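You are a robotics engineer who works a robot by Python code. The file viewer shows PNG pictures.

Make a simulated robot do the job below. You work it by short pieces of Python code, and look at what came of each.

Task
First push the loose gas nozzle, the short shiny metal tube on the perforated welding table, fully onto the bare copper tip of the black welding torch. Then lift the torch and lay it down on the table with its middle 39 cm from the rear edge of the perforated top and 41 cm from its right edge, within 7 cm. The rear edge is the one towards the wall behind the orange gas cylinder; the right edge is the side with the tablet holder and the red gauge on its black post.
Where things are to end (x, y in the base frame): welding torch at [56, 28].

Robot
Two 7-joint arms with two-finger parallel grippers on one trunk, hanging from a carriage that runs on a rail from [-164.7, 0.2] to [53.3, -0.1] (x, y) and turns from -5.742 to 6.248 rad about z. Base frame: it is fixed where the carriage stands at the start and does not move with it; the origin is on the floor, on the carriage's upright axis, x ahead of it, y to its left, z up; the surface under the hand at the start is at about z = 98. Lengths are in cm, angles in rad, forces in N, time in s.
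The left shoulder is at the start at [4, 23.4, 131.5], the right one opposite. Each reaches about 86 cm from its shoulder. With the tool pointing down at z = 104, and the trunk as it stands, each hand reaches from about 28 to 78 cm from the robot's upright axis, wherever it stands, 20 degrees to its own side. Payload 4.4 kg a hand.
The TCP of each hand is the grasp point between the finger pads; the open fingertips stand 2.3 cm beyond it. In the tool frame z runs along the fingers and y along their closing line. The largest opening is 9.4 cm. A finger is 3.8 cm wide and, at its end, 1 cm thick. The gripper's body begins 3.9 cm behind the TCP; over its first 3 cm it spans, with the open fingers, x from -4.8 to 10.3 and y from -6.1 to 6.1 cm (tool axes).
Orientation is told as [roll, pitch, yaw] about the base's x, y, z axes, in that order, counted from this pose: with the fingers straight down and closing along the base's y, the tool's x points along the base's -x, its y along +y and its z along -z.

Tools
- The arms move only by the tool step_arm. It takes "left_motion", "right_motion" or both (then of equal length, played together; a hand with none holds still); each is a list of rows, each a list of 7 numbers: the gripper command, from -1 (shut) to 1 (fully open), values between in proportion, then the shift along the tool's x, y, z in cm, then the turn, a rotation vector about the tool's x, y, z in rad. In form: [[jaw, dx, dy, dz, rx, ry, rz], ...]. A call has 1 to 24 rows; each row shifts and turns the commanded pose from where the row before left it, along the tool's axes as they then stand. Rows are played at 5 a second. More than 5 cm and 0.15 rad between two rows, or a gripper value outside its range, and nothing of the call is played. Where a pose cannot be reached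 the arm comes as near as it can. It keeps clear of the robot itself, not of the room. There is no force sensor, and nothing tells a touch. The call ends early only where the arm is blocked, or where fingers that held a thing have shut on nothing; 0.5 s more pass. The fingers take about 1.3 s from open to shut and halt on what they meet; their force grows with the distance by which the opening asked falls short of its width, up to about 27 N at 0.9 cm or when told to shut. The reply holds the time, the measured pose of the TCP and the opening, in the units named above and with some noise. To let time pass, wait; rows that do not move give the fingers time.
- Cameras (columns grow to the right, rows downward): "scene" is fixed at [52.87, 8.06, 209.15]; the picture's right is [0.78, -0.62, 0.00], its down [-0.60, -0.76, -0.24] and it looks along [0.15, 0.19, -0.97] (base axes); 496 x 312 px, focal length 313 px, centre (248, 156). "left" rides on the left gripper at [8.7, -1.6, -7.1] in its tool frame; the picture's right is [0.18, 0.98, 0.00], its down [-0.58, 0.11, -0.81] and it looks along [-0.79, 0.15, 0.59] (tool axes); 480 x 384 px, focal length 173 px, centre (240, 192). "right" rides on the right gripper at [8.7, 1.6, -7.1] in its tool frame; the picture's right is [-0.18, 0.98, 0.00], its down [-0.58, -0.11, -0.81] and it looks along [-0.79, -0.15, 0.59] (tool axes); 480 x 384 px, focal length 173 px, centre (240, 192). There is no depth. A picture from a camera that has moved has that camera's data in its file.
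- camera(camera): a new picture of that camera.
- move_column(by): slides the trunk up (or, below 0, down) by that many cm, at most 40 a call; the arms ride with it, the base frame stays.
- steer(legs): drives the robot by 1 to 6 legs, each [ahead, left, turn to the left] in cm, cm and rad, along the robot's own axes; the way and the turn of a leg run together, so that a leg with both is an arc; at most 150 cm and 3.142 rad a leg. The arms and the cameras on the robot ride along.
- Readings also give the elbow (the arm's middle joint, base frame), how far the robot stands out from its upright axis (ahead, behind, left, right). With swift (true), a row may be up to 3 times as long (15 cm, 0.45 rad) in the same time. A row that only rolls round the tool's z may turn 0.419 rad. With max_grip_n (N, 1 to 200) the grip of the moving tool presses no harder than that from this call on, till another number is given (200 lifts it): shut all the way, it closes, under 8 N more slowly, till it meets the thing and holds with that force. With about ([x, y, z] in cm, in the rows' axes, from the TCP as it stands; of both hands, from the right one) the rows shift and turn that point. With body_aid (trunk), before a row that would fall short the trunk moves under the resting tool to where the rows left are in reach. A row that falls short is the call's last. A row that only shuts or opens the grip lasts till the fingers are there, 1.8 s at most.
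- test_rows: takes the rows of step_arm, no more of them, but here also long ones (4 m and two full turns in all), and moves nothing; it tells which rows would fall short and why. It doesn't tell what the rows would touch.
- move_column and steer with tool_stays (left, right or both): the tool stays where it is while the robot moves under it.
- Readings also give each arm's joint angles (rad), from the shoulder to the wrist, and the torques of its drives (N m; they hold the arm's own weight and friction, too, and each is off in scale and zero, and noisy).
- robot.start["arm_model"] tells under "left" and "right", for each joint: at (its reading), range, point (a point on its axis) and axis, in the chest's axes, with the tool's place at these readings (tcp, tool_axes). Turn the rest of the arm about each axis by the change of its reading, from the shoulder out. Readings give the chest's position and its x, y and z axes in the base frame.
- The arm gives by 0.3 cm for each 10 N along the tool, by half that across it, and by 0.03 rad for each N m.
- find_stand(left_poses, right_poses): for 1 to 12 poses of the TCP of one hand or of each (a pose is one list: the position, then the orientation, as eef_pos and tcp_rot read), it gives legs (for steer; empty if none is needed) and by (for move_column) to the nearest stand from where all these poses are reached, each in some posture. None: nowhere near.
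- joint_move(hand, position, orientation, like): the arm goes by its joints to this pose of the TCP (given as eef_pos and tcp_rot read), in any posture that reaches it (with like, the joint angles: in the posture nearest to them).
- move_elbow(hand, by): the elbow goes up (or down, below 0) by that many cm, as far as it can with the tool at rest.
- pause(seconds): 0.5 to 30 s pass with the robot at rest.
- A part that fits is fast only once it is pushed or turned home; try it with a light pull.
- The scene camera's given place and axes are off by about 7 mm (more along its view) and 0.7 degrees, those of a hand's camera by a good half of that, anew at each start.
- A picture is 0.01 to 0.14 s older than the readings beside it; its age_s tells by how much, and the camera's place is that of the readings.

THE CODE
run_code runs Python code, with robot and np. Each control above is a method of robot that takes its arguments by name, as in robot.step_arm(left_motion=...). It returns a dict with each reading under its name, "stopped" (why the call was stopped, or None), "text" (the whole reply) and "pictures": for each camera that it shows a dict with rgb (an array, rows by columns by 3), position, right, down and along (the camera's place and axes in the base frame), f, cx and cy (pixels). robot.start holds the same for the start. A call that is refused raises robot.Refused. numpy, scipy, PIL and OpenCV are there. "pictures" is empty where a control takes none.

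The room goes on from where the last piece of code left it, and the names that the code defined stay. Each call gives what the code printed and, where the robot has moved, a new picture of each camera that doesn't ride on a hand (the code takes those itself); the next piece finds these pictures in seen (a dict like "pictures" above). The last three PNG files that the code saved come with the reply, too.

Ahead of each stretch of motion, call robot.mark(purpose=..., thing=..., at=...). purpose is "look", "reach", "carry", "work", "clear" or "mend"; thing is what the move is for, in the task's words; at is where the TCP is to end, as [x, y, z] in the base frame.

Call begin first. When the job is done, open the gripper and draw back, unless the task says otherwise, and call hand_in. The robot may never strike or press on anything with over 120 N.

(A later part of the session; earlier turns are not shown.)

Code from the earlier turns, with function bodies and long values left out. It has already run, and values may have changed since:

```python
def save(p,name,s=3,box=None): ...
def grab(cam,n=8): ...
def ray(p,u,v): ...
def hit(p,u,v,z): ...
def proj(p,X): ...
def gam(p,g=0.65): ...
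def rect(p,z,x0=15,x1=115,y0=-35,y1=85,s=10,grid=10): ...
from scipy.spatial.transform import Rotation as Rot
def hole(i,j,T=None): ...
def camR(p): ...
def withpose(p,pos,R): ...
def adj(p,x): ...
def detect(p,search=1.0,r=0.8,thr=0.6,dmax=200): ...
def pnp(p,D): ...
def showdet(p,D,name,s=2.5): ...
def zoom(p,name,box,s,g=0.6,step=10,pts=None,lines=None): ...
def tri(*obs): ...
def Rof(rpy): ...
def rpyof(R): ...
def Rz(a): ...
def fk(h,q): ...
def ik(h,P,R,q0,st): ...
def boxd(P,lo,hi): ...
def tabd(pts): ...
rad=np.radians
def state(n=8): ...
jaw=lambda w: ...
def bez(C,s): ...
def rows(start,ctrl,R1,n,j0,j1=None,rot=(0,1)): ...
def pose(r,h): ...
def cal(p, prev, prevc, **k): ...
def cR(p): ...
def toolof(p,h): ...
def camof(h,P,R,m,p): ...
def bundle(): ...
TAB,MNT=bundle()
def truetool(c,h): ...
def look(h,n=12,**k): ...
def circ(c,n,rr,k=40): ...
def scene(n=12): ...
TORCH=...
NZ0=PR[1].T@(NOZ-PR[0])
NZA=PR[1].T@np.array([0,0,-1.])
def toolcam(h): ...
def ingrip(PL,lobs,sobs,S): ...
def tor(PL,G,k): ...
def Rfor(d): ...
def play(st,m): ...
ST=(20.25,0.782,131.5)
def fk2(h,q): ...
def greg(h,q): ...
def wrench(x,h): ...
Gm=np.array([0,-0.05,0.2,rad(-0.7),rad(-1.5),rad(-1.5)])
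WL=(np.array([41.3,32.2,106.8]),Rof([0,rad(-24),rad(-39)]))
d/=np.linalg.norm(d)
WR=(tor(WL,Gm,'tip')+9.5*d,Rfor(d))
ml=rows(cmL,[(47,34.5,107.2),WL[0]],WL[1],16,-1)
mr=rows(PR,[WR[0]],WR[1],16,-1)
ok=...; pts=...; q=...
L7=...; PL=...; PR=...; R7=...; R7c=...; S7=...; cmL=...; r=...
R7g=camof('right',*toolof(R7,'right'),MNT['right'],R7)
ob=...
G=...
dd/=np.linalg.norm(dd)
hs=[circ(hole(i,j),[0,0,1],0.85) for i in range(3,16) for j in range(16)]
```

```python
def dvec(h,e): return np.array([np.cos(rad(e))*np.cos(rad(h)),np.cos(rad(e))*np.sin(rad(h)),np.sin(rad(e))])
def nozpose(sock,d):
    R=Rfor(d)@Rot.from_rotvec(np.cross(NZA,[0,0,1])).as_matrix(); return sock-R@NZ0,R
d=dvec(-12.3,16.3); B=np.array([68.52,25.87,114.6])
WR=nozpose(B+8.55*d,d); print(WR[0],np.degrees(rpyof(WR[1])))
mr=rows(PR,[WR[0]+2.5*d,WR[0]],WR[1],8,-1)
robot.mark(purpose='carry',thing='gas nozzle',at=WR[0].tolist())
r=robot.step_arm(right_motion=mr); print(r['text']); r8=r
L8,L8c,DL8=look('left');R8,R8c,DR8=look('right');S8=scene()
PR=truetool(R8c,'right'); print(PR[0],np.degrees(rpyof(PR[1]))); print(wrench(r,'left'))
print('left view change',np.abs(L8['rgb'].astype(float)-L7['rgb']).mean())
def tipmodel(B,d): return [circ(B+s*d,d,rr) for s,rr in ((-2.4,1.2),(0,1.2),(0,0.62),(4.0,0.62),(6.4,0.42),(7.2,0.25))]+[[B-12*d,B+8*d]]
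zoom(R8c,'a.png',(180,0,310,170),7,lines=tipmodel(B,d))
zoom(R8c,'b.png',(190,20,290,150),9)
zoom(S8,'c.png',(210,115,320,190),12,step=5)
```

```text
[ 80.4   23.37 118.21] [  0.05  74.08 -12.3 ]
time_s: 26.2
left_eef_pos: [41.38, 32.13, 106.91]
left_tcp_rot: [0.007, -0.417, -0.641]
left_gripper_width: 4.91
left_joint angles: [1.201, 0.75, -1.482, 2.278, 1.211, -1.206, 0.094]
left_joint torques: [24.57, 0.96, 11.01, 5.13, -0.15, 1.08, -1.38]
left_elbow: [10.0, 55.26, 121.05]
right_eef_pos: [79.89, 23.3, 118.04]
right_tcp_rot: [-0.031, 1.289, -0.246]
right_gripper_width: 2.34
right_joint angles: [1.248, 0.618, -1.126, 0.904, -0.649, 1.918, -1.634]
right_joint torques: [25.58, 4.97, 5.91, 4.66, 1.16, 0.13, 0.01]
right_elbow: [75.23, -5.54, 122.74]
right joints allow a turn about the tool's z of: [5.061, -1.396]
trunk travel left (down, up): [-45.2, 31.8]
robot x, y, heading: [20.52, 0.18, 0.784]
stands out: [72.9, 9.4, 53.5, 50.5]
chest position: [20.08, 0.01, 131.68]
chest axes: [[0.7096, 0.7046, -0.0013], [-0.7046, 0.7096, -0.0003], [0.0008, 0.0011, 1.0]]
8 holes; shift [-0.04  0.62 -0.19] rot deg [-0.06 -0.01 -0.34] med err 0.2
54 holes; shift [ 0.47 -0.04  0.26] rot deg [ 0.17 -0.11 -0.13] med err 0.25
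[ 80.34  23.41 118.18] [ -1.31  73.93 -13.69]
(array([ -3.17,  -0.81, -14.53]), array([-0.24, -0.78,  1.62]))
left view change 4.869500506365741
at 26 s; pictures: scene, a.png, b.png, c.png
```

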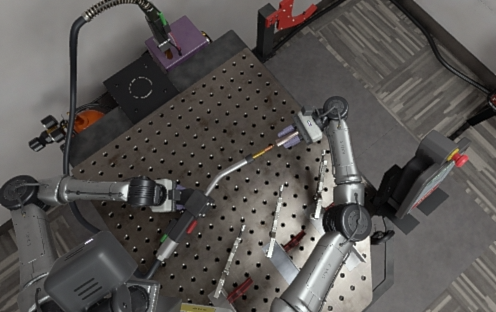

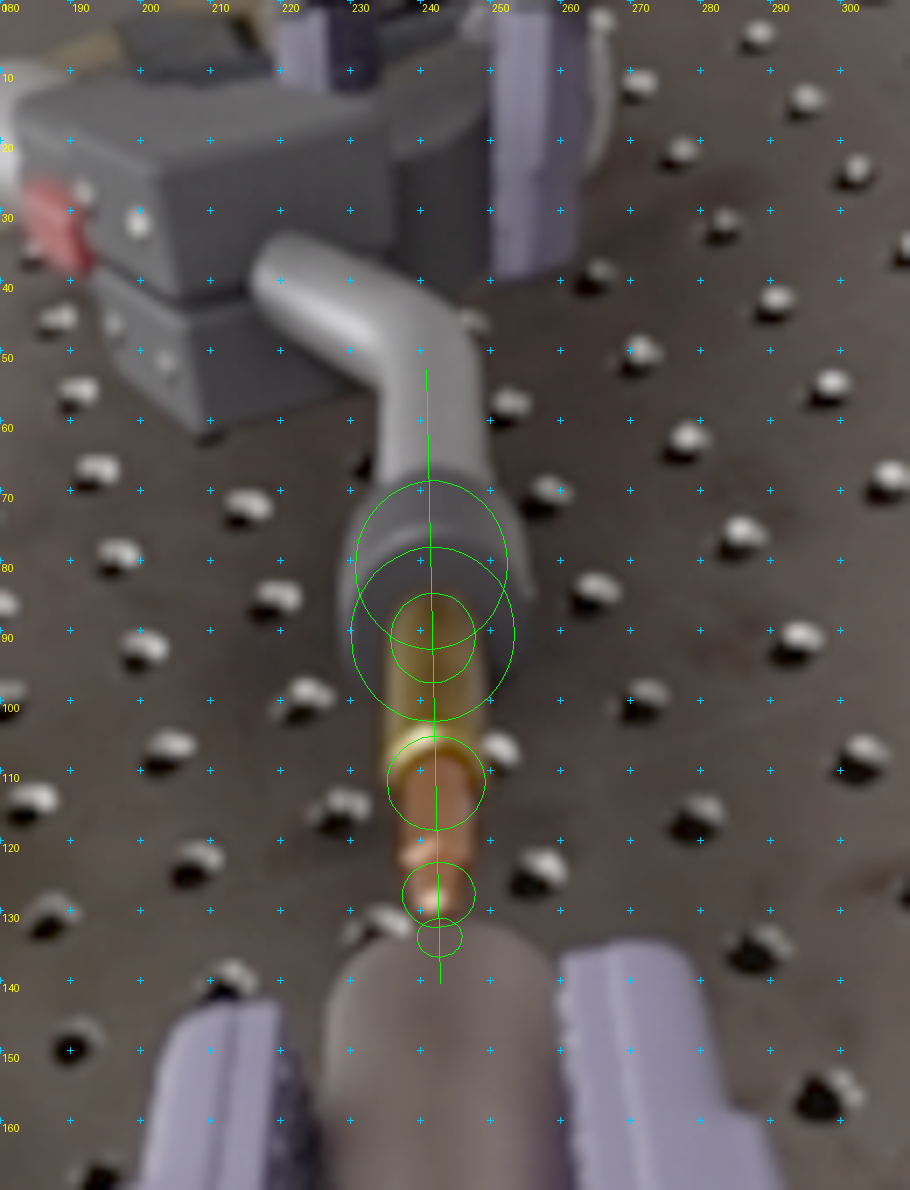

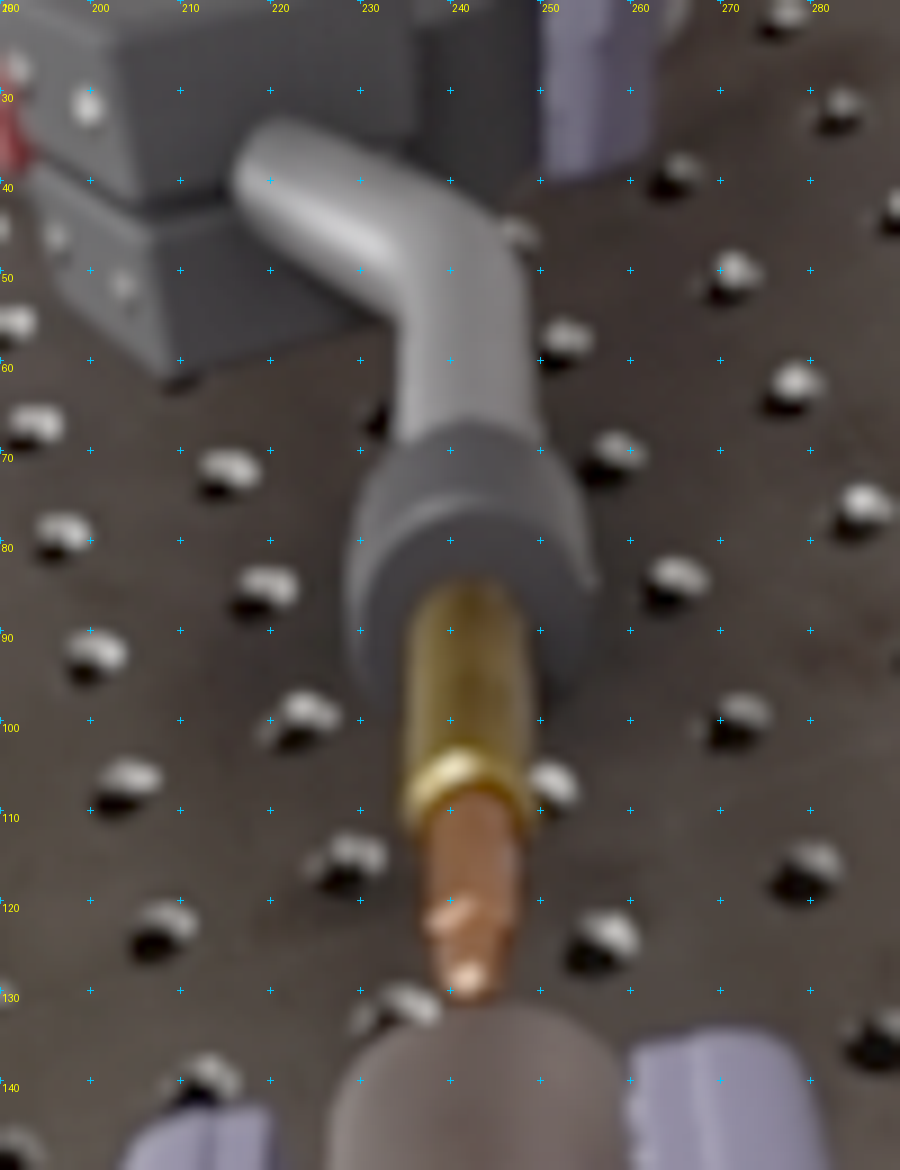

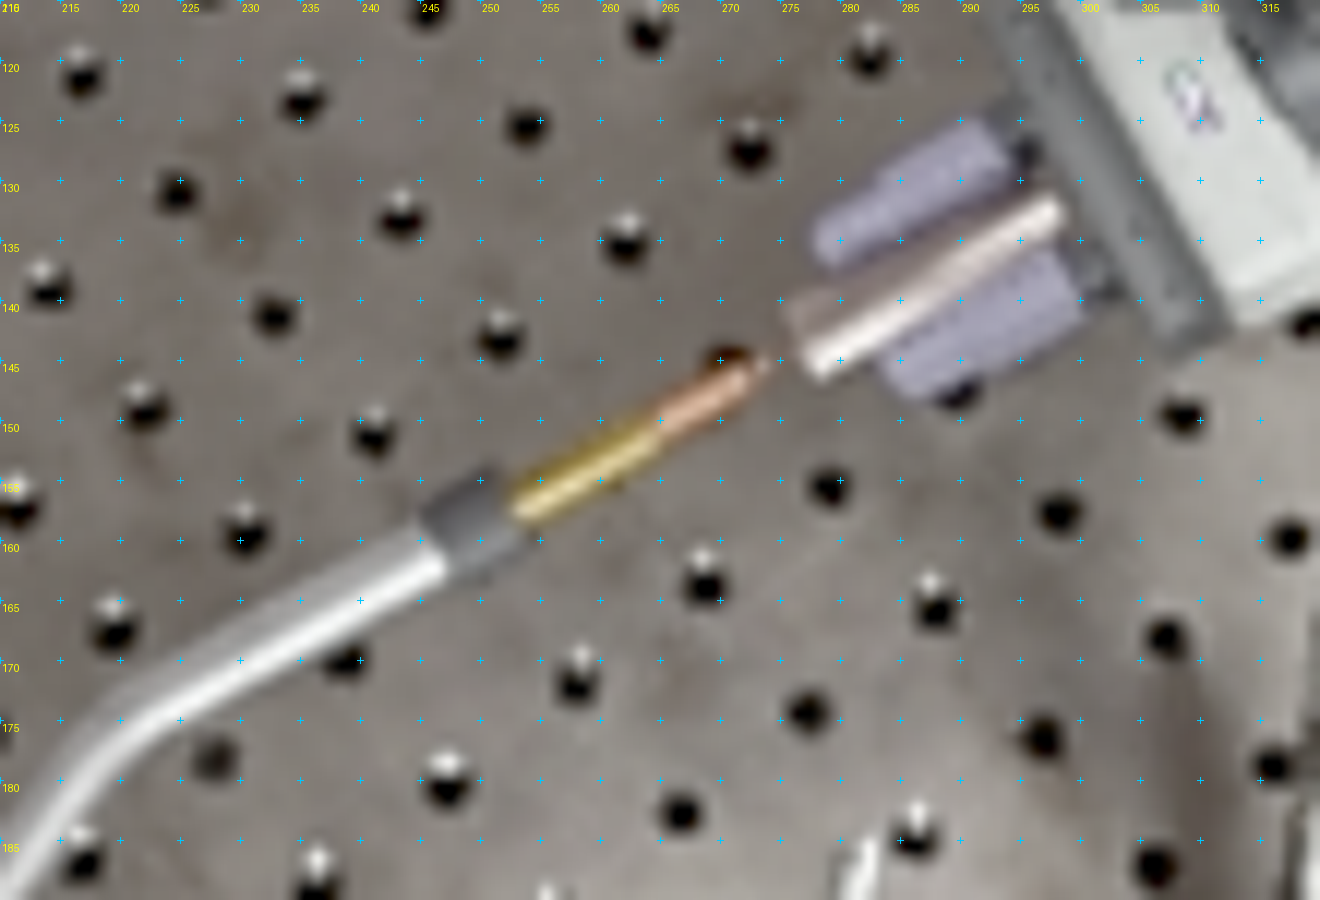

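```python
ob8={'neck0':((223,40.2),(206.7,193.5)),'bend':((241.3,50.5),(220.1,175.5)),'seat1':((241.8,79.3),(246.1,160.9)),'brass1':((242.0,90.3),(252.7,157.3)),'brass0':((242.1,111.0),(264.2,151.0)),'tip':((241.9,128.7),(273.6,145.4))}
for k,(a,b) in ob8.items():
    X,e=tri((R8c,*a),(S8,*b)); X2,e2=tri((R8c,*a),(R7c,*ob[k][0])); print(k,X,e,'tool',PR[1].T@(X-PR[0]),'| R7+R8',PR[1].T@(X2-PR[0]))
print('socket',NZ0,proj(S8,PR[0]+PR[1]@NZ0),'axis at 12 cm',NZ0+8.5*NZA)
nz=lambda PR:[circ(PR[0]+PR[1]@(NZ0-NZA*h),PR[1]@NZA,rr) for h,rr in ((0,1.1),(4.6,1.2),(7.2,0.9))]+[[PR[0]+PR[1]@NZ0,PR[0]+PR[1]@(NZ0+20*NZA)]]
zoom(S8,'a.png',(240,120,310,170),16,step=50,lines=nz(PR))
zoom(R8c,'b.png',(190,40,300,230),6,step=50,lines=nz(PR))
```

```text
neck0 [ 50.29  26.78 109.82] [[-0.5, 0.3], [-0.2, -0.2]] tool [ 0.27 -3.13 31.22] | R7+R8 [ 0.15 -3.2  31.71]
bend [ 57.1   28.39 111.38] [[-0.4, 0.2], [-0.1, -0.2]] tool [ 0.04 -0.1  24.73] | R7+R8 [-0.3  -0.11 26.09]
seat1 [ 66.16  26.41 114.05] [[-0.3, 0.2], [-0.1, -0.1]] tool [ 0.04 -0.1  15.07] | R7+R8 [ 0.55 -0.08 13.66]
brass1 [ 68.41  25.9  114.61] [[-0.2, 0.1], [-0.0, -0.0]] tool [-0.06 -0.11 12.7 ] | R7+R8 [ 0.29 -0.09 11.83]
brass0 [ 72.25  25.03 115.82] [[-0.3, 0.2], [-0.1, -0.1]] tool [ 0.01 -0.15  8.58] | R7+R8 [ 0.37 -0.12  7.87]
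tip [ 75.32  24.37 117.26] [[-0.7, 0.4], [-0.1, -0.1]] tool [ 0.53 -0.14  5.16] | R7+R8 [ 0.42 -0.16  5.29]
socket [-0.08 -0.09  4.12] [276.7  143.78] axis at 12 cm [-0.14 -0.1  12.62]
at 26 s; pictures: a.png, b.png
```

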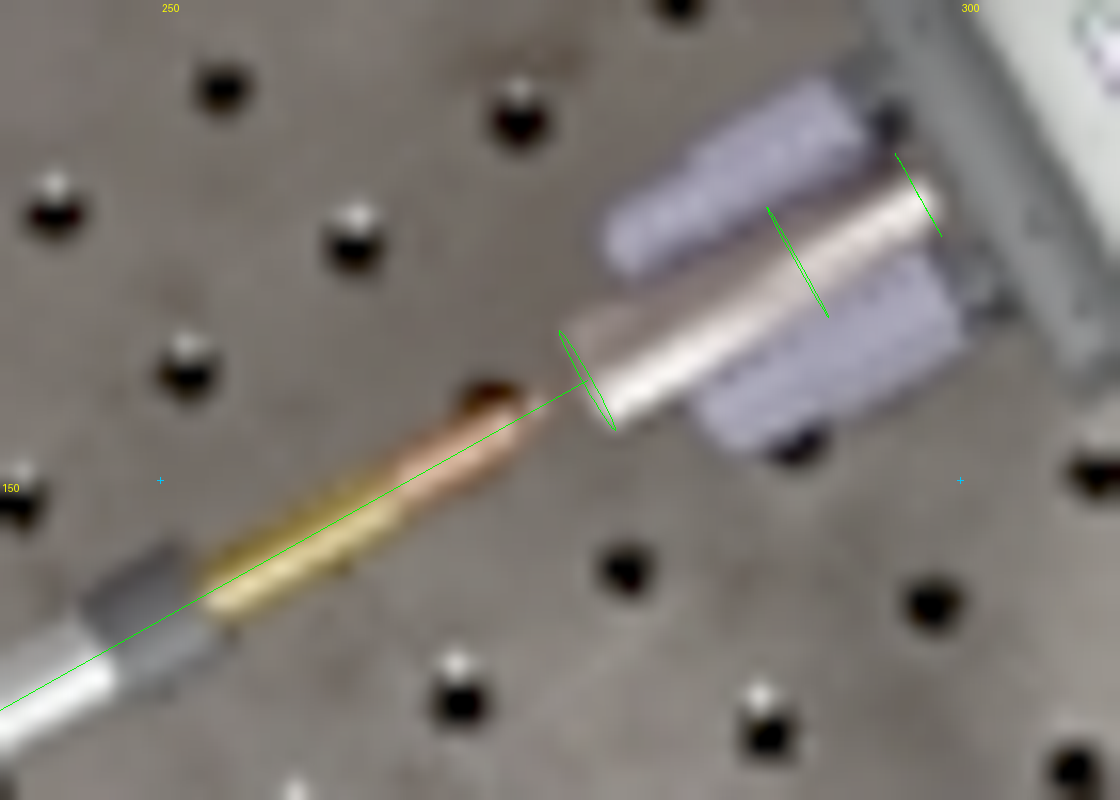

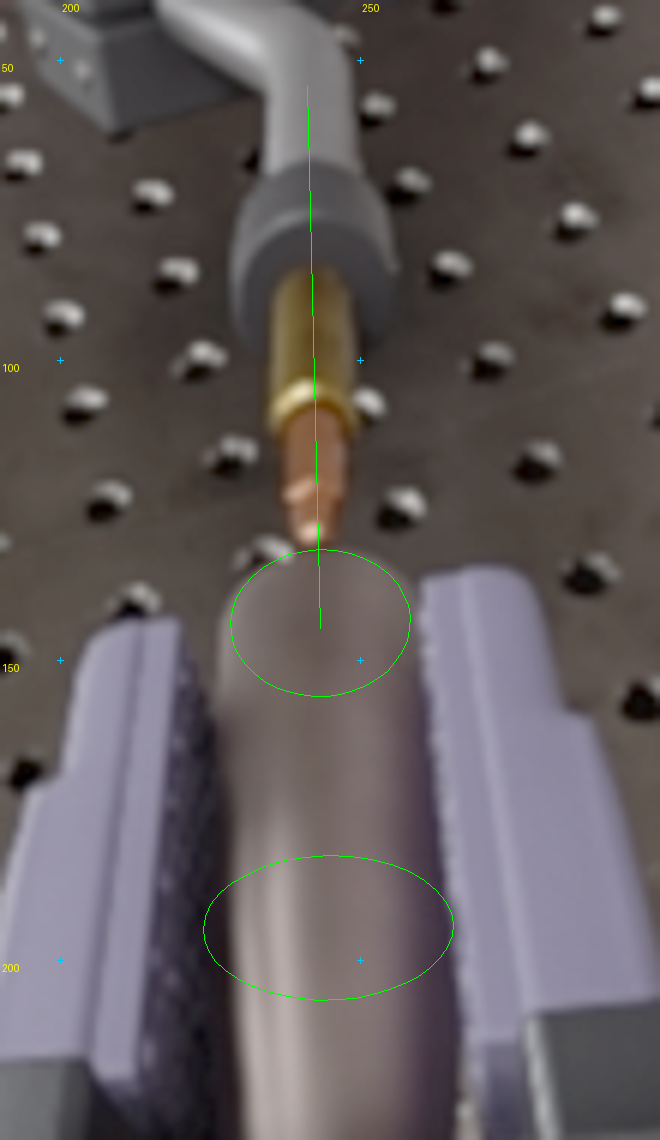

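```python
robot.mark(purpose='work',thing='gas nozzle',at=(PR[0]+PR[1]@[0.15,0,8.6]).tolist())
mr=[[-1,0.12,-0.02,0.3,0,0,0],[-1,0.1,-0.02,0.5,0,0,0],[-1,0,0,0.7,0,0,0],[-1,0,0,0.8,0,0,0],[-1,0,0,0.7,0,0,0],[-1,0,0,0.4,0,0,0]]
r=robot.step_arm(right_motion=mr); print(r['text']); r9=r
L9,L9c,DL9=look('left');R9,R9c,DR9=look('right');S9=scene()
PR8=PR;PR=truetool(R9c,'right'); print(PR[0],np.degrees(rpyof(PR[1])),PR8[1].T@(PR[0]-PR8[0])); print(wrench(r,'left'))
zoom(R9c,'b.png',(190,30,290,160),9)
zoom(S9,'c.png',(230,125,300,175),16,step=5)
```

```text
time_s: 27.6
left_eef_pos: [41.39, 32.15, 106.91]
left_tcp_rot: [0.007, -0.418, -0.637]
left_gripper_width: 4.91
left_joint angles: [1.201, 0.75, -1.482, 2.278, 1.211, -1.206, 0.096]
left_joint torques: [24.72, 0.95, 11.32, 5.78, -0.24, 1.15, -1.33]
left_elbow: [10.0, 55.26, 121.05]
right_eef_pos: [76.61, 24.0, 117.31]
right_tcp_rot: [-0.028, 1.29, -0.246]
right_gripper_width: 2.34
right_joint angles: [1.199, 0.653, -1.115, 1.073, -0.642, 1.805, -1.581]
right_joint torques: [25.12, 5.0, 6.69, 4.61, 1.24, 0.12, 0.03]
right_elbow: [75.25, -7.52, 121.28]
right joints allow a turn about the tool's z of: [5.061, -1.571]
trunk travel left (down, up): [-45.2, 31.8]
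robot x, y, heading: [20.52, 0.18, 0.784]
stands out: [71.1, 9.4, 53.5, 51.7]
chest position: [20.09, 0.02, 131.68]
chest axes: [[0.7096, 0.7046, -0.0012], [-0.7046, 0.7096, -0.0002], [0.0007, 0.001, 1.0]]
6 holes; shift [-0.35 -0.03  0.14] rot deg [0.68 0.39 0.49] med err 0.27
65 holes; shift [ 0.55 -0.12  0.42] rot deg [ 0.19 -0.09 -0.17] med err 0.21
[ 77.1   24.1  117.63] [ -0.68  73.83 -13.12] [ 0.39 -0.02  3.34]
(array([ -1.46,   0.28, -15.7 ]), array([-0.46, -0.47,  1.41]))
at 28 s; pictures: scene, b.png, c.png
```

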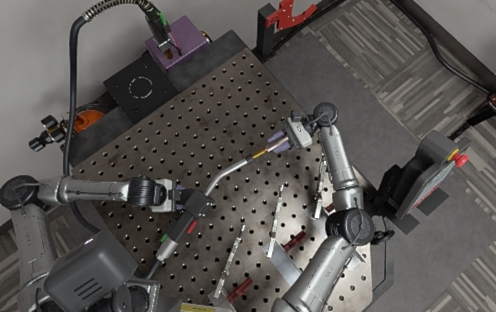

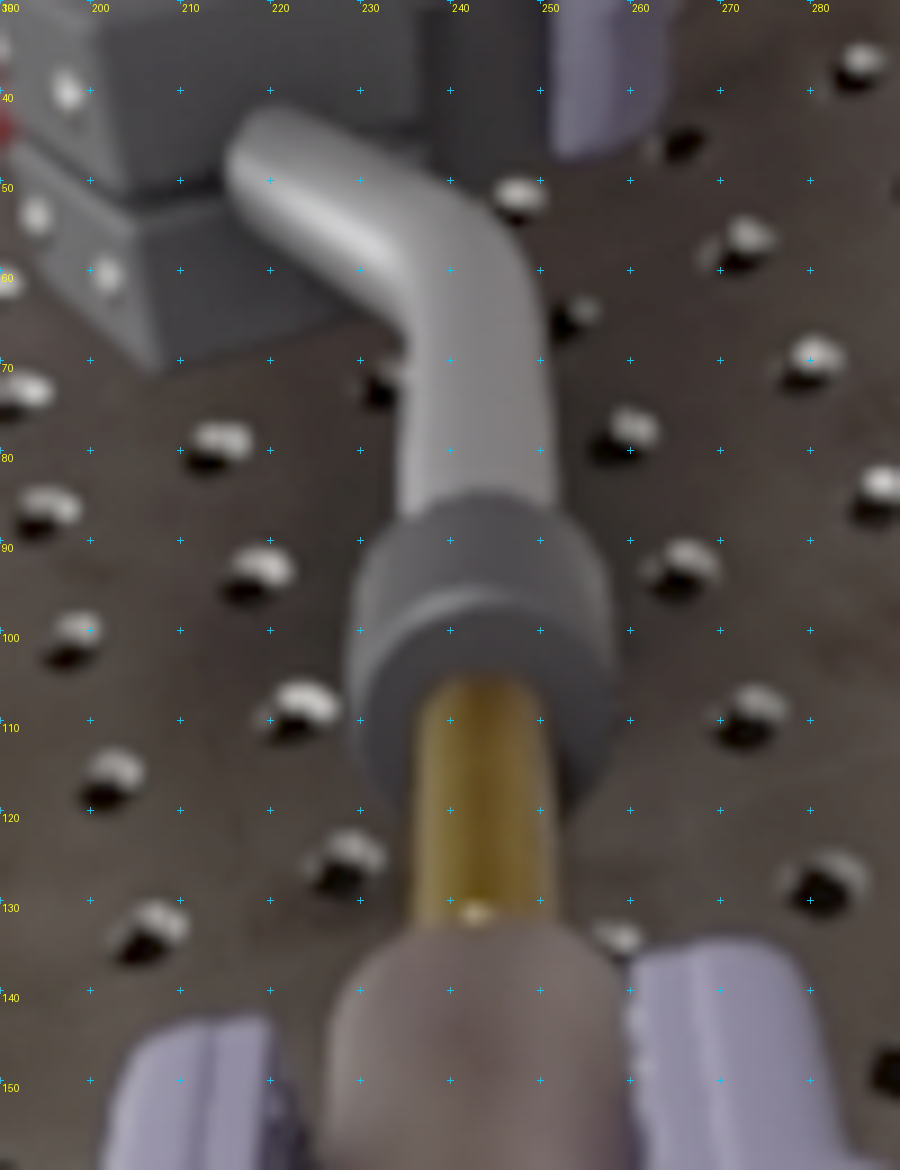

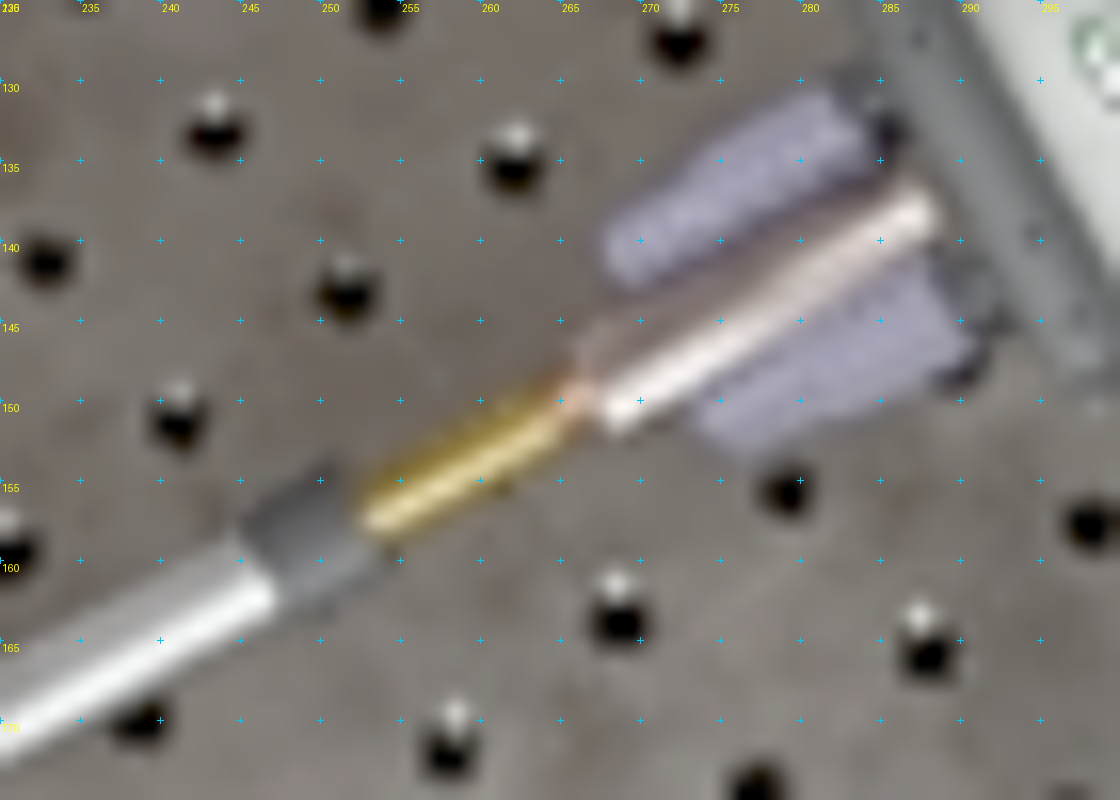

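```python
mr=[[-1,-0.02,0.005,z,0,0,0] for z in (0.4,0.6,0.7,0.8,0.8,0.7,0.6,0.4)]
r=robot.step_arm(right_motion=mr); print(r['text']); r10=r
L10,L10c,DL10=look('left');R10,R10c,DR10=look('right');S10=scene()
PR9=PR;PR=truetool(R10c,'right'); print(PR[0],np.degrees(rpyof(PR[1])),PR9[1].T@(PR[0]-PR9[0]),PR9[1].T@(pose(r,'right')[0]-pose(r9,'right')[0])); print(wrench(r,'left'),wrench(r,'right'),wrench(r9,'right'))
save(np.hstack([gam(L9),gam(L10)]),'a.png',1.4)
zoom(R10c,'b.png',(190,50,290,180),9)
zoom(S10,'c.png',(230,125,300,175),16,step=5)
```

```text
time_s: 29.7
left_eef_pos: [41.02, 32.01, 106.69]
left_tcp_rot: [0.009, -0.416, -0.637]
left_gripper_width: 4.91
left_joint angles: [1.196, 0.759, -1.484, 2.285, 1.204, -1.203, 0.096]
left_joint torques: [27.83, -4.79, 13.17, 4.73, -0.83, 2.38, -1.35]
left_elbow: [9.36, 55.28, 121.23]
right_eef_pos: [72.45, 24.75, 115.92]
right_tcp_rot: [-0.025, 1.289, -0.244]
right_gripper_width: 2.34
right_joint angles: [1.141, 0.668, -1.11, 1.232, -0.654, 1.677, -1.539]
right_joint torques: [21.49, -0.08, 4.42, 7.77, 1.25, 0.1, 0.0]
right_elbow: [75.06, -8.38, 119.94]
right joints allow a turn about the tool's z of: [5.236, -1.571]
trunk travel left (down, up): [-45.2, 31.8]
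robot x, y, heading: [20.52, 0.18, 0.784]
stands out: [68.9, 9.4, 53.8, 52.5]
chest position: [20.1, 0.02, 131.68]
chest axes: [[0.7096, 0.7046, -0.0012], [-0.7046, 0.7096, -0.0003], [0.0006, 0.001, 1.0]]
10 holes; shift [-0.01  0.35 -0.26] rot deg [-0.3  -0.15 -0.24] med err 0.13
67 holes; shift [0.44 0.01 0.23] rot deg [ 0.05 -0.14 -0.13] med err 0.33
[ 72.95  25.02 116.1 ] [ -0.96  73.77 -13.68] [-0.28  0.01  4.51] [-0.16 -0.16  4.44]
(array([-19.98,   7.9 , -17.32]), array([-1.27, -2.  ,  1.53])) (array([14.02, -1.17,  2.61]), array([0.  , 0.39, 0.26])) (array([ 3.28,  1.72, -1.49]), array([0.02, 0.5 , 0.38]))
at 30 s; pictures: scene, a.png, b.png, c.png
```

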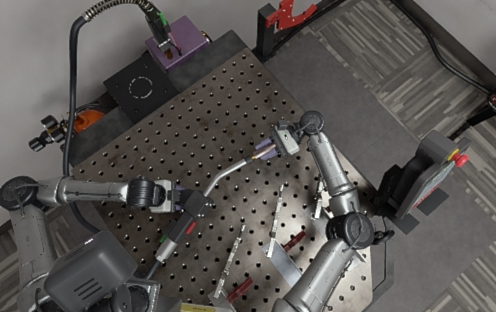

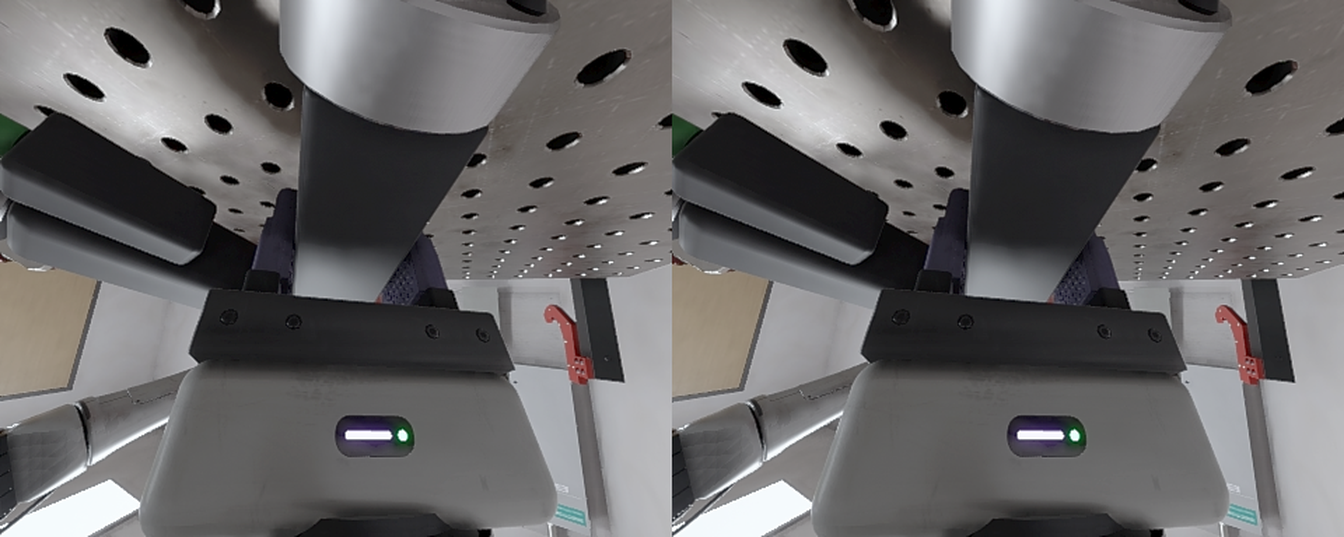

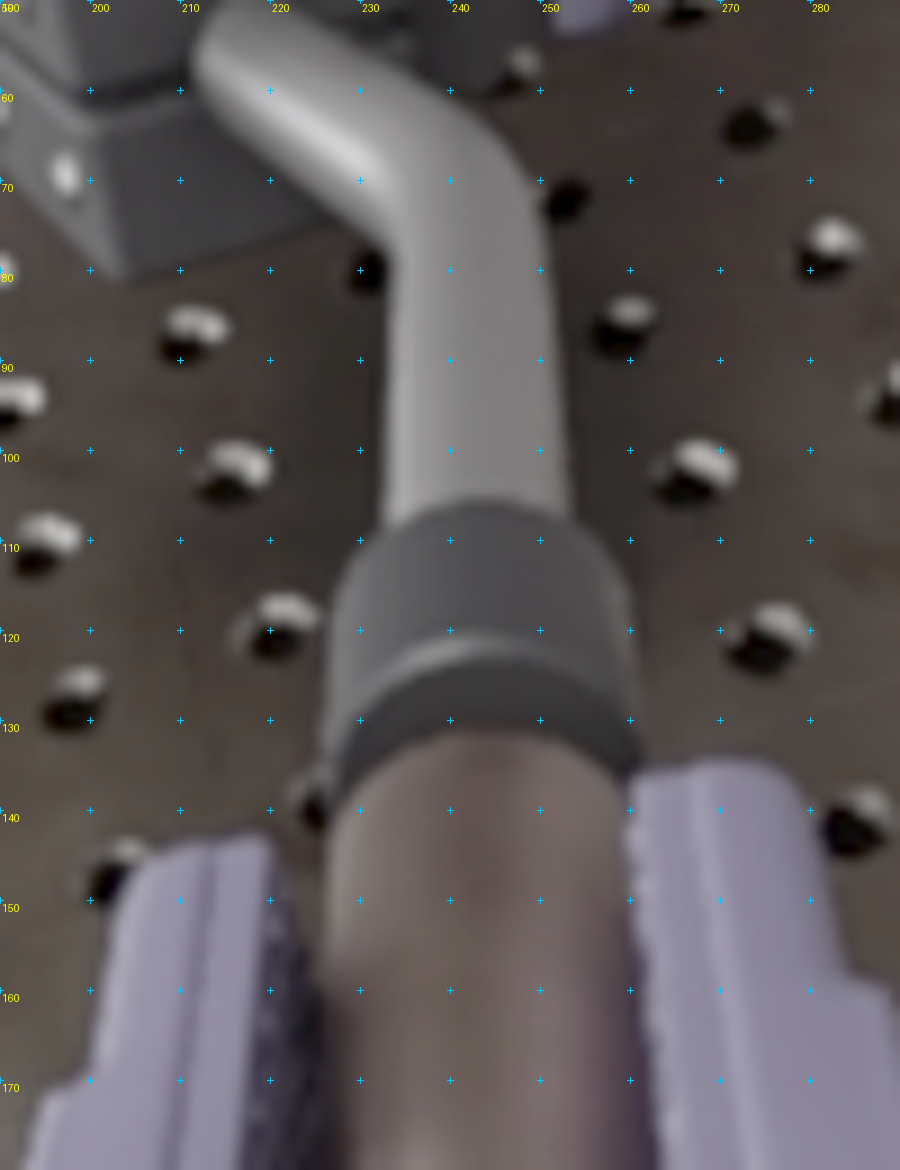

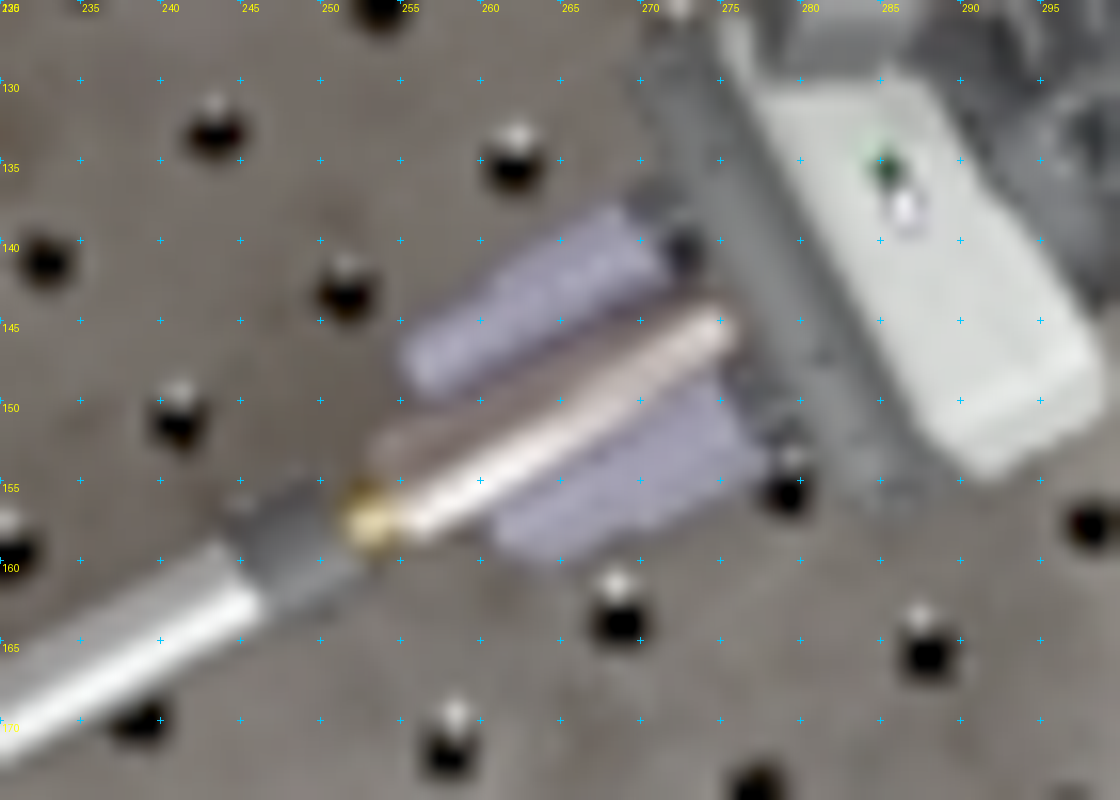

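```python
def push(zs,x=0):
    global r,PR,Lk,Rk,Sk,Lkc,Rkc
    ro=r; r=robot.step_arm(right_motion=[[-1,x/len(zs),0,z,0,0,0] for z in zs]); print(r['stopped'],r['time_s'],r['left_gripper_width'],r['right_gripper_width'])
    Lk,Lkc,_=look('left');Rk,Rkc,_=look('right');Sk=scene(); PR=truetool(Rkc,'right')
    for h in ('right','left'): print(h,'moved since r9',PR9[1].T@(pose(r,h)[0]-pose(r9,h)[0]),'force',PR9[1].T@(wrench(r,h)[0]-wrench(r9,h)[0]),r[h+'_joint torques'])
    save(np.hstack([gam(L9),gam(Lk)]),'a.png',1.4)
    zoom(Rkc,'b.png',(190,70,290,180),9)
    zoom(Sk,'c.png',(230,125,300,175),16,step=5)
push([0.3,0.3,0.3]); r11=r
```

```text
None 30.7 4.91 2.34
9 holes; shift [ 0.03  0.14 -0.27] rot deg [ 0.11 -0.09  0.05] med err 0.12
87 holes; shift [ 0.44 -0.02  0.12] rot deg [-0.08 -0.02 -0.1 ] med err 0.29
right moved since r9 [-0.09  0.02  5.32] force [  0.28   1.52 -13.11] [21.02, 0.09, 4.57, 8.05, 1.21, -0.09, -0.04]
left moved since r9 [-0.11 -0.2   0.39] force [ 1.89  3.57 20.67] [27.3, -5.07, 13.9, 4.9, -0.7, 2.31, -1.28]
at 31 s; pictures: scene, a.png, b.png, c.png
```

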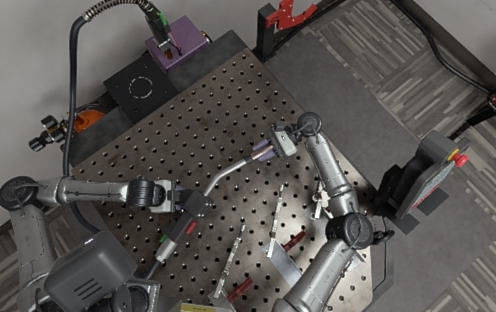

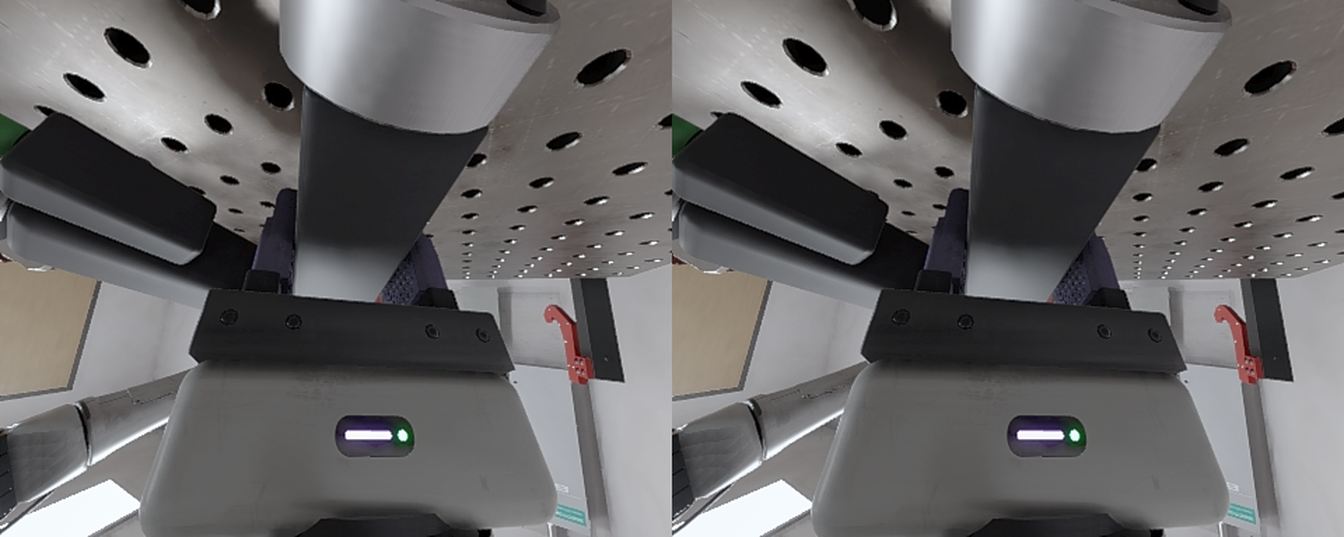

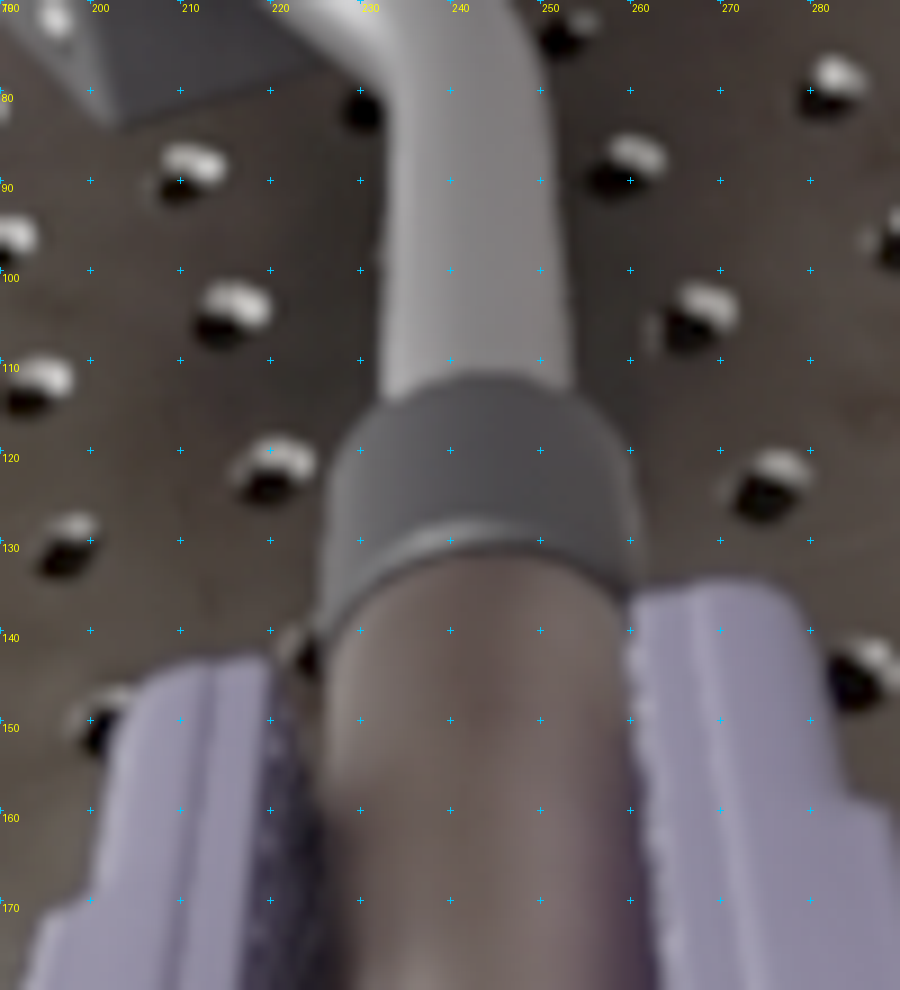

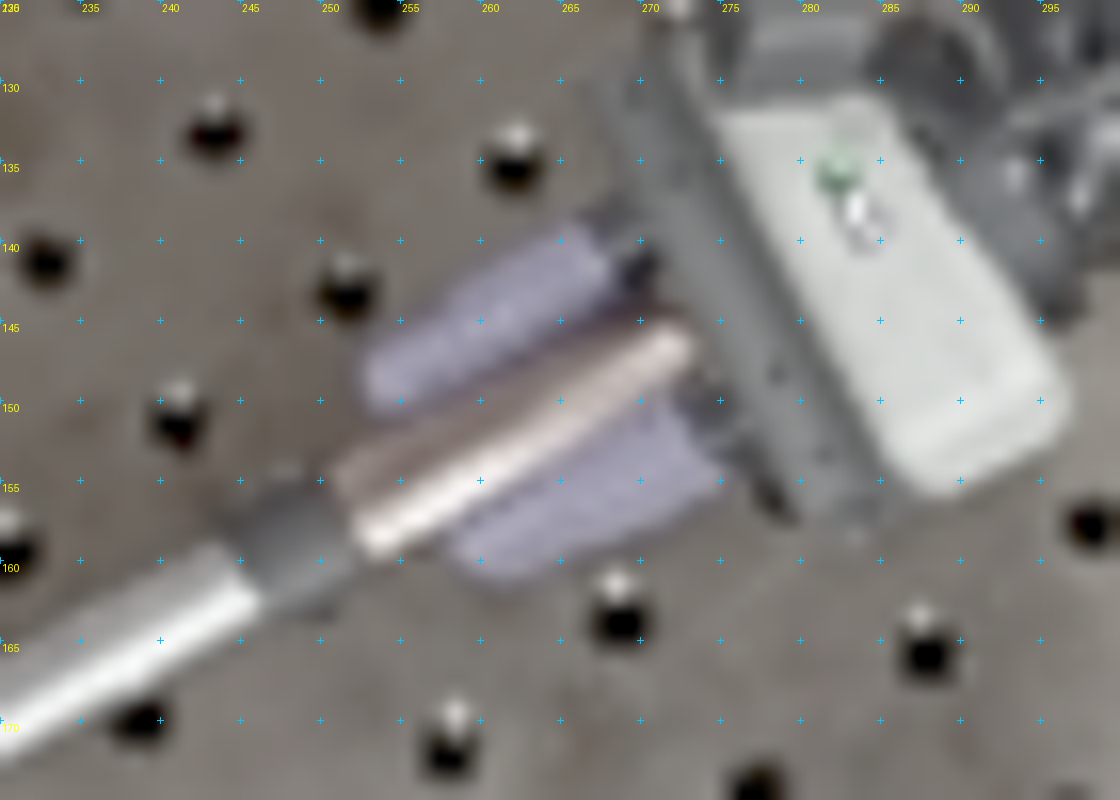

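```python
R11=Rk;S11=Sk
push([0.25,0.25]); r12=r;R12=Rk
for p in (R10,R11,R12):
    c=p['rgb'][100:140,240:248].astype(float).mean((1,2)); print(c.round().astype(int).tolist())
```

```text
None 31.3 4.91 2.34
9 holes; shift [-0.42  0.17  0.13] rot deg [0.1  0.21 0.04] med err 0.23
37 holes; shift [ 0.34 -0.15  0.36] rot deg [ 0.17 -0.3  -0.32] med err 0.31
right moved since r9 [-0.08  0.    5.48] force [ -0.62   0.12 -19.25] [20.19, -3.14, 3.56, 9.76, 1.26, -0.19, 0.01]
left moved since r9 [ 0.01 -0.09  0.32] force [ 2.31  3.42 21.76] [27.45, -5.49, 14.72, 4.9, -1.16, 2.92, -1.41]
[82, 82, 82, 84, 79, 56, 37, 35, 36, 36, 36, 36, 36, 36, 36, 36, 36, 36, 35, 36, 47, 62, 56, 35, 24, 23, 22, 22, 21, 20, 20, 29, 40, 41, 40, 41, 44, 44, 45, 45]
[83, 83, 83, 83, 83, 83, 82, 82, 83, 84, 79, 54, 36, 35, 36, 36, 36, 36, 36, 36, 36, 36, 36, 36, 36, 36, 35, 44, 60, 60, 37, 27, 37, 40, 40, 41, 41, 42, 43, 43]
[83, 83, 83, 83, 83, 83, 83, 83, 83, 84, 83, 71, 47, 35, 36, 36, 36, 36, 36, 36, 36, 36, 36, 36, 36, 36, 36, 36, 47, 61, 52, 35, 38, 42, 42, 43, 44, 45, 46, 46]
at 31 s; pictures: scene, a.png, b.png, c.png
```

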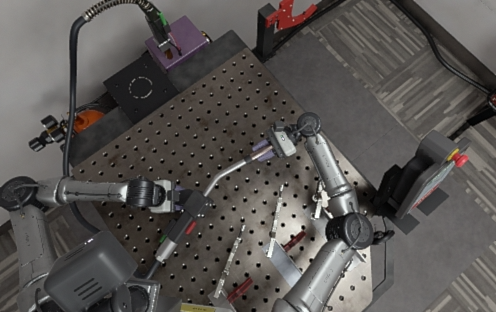

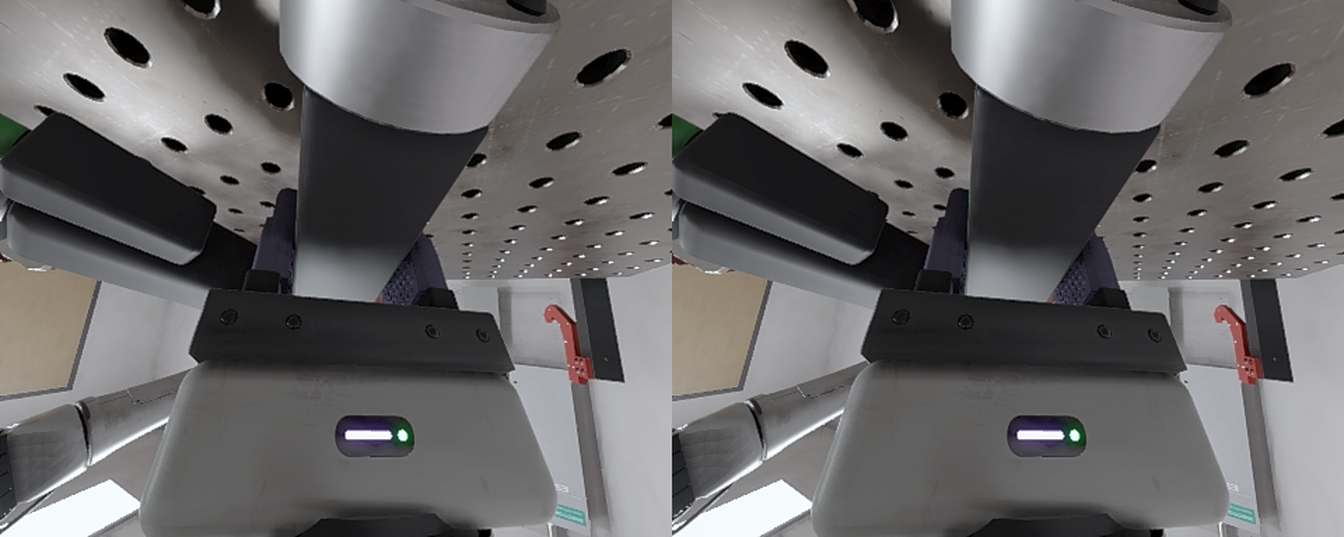

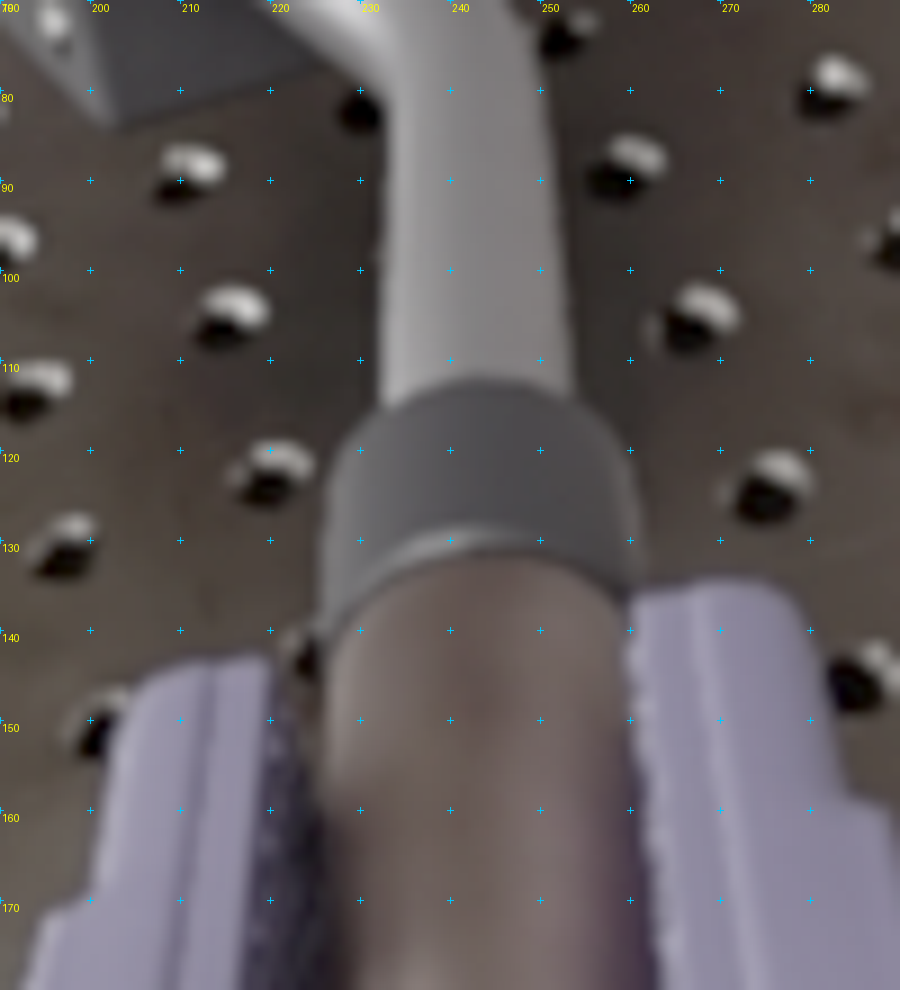

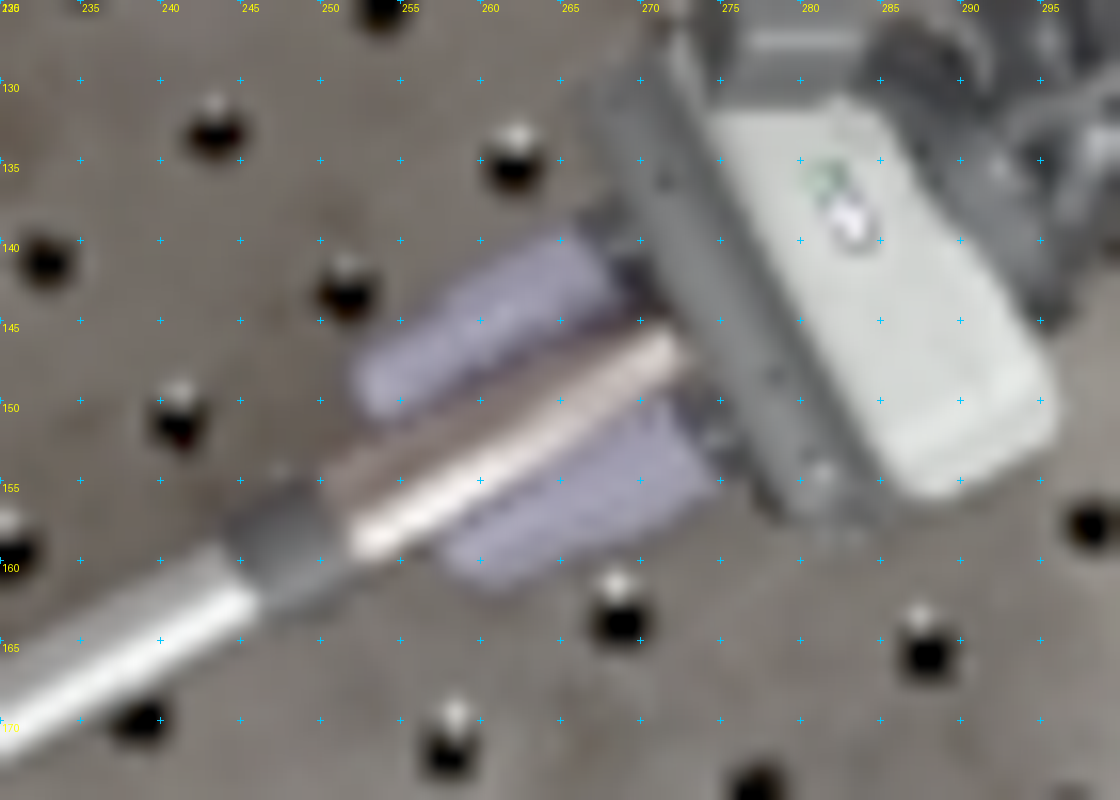

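```python
robot.mark(purpose='work',thing='gas nozzle',at=(PR[0]+PR[1]@[0,0,-0.6]).tolist())
push([-0.5,-0.5,-0.4,-0.25]); r13=r;R13=Rk
for p in (R12,R13):
    c=p['rgb'][100:140,240:248].astype(float).mean((1,2)); print(c.round().astype(int).tolist())
```

```text
None 32.4 4.91 2.34
6 holes; shift [ 0.09  0.81 -0.2 ] rot deg [-0.69  0.03 -0.66] med err 0.06
94 holes; shift [0.32 0.03 0.08] rot deg [-0.06 -0.12 -0.1 ] med err 0.28
right moved since r9 [-0.05  0.1   5.04] force [ 2.27 -8.23  7.72] [25.95, 5.86, 7.85, 2.88, 1.24, -0.06, -0.09]
left moved since r9 [-0.18  0.03  0.  ] force [2.38 3.02 0.82] [23.61, -0.32, 10.13, 6.44, 0.23, 1.13, -1.36]
[83, 83, 83, 83, 83, 83, 83, 83, 83, 84, 83, 71, 47, 35, 36, 36, 36, 36, 36, 36, 36, 36, 36, 36, 36, 36, 36, 36, 47, 61, 52, 35, 38, 42, 42, 43, 44, 45, 46, 46]
[83, 84, 84, 84, 84, 84, 83, 83, 83, 84, 82, 69, 45, 35, 36, 36, 36, 36, 36, 36, 36, 36, 36, 36, 36, 36, 35, 36, 48, 61, 51, 33, 35, 39, 40, 40, 41, 41, 42, 42]
at 32 s; pictures: scene, a.png, b.png, c.png
```

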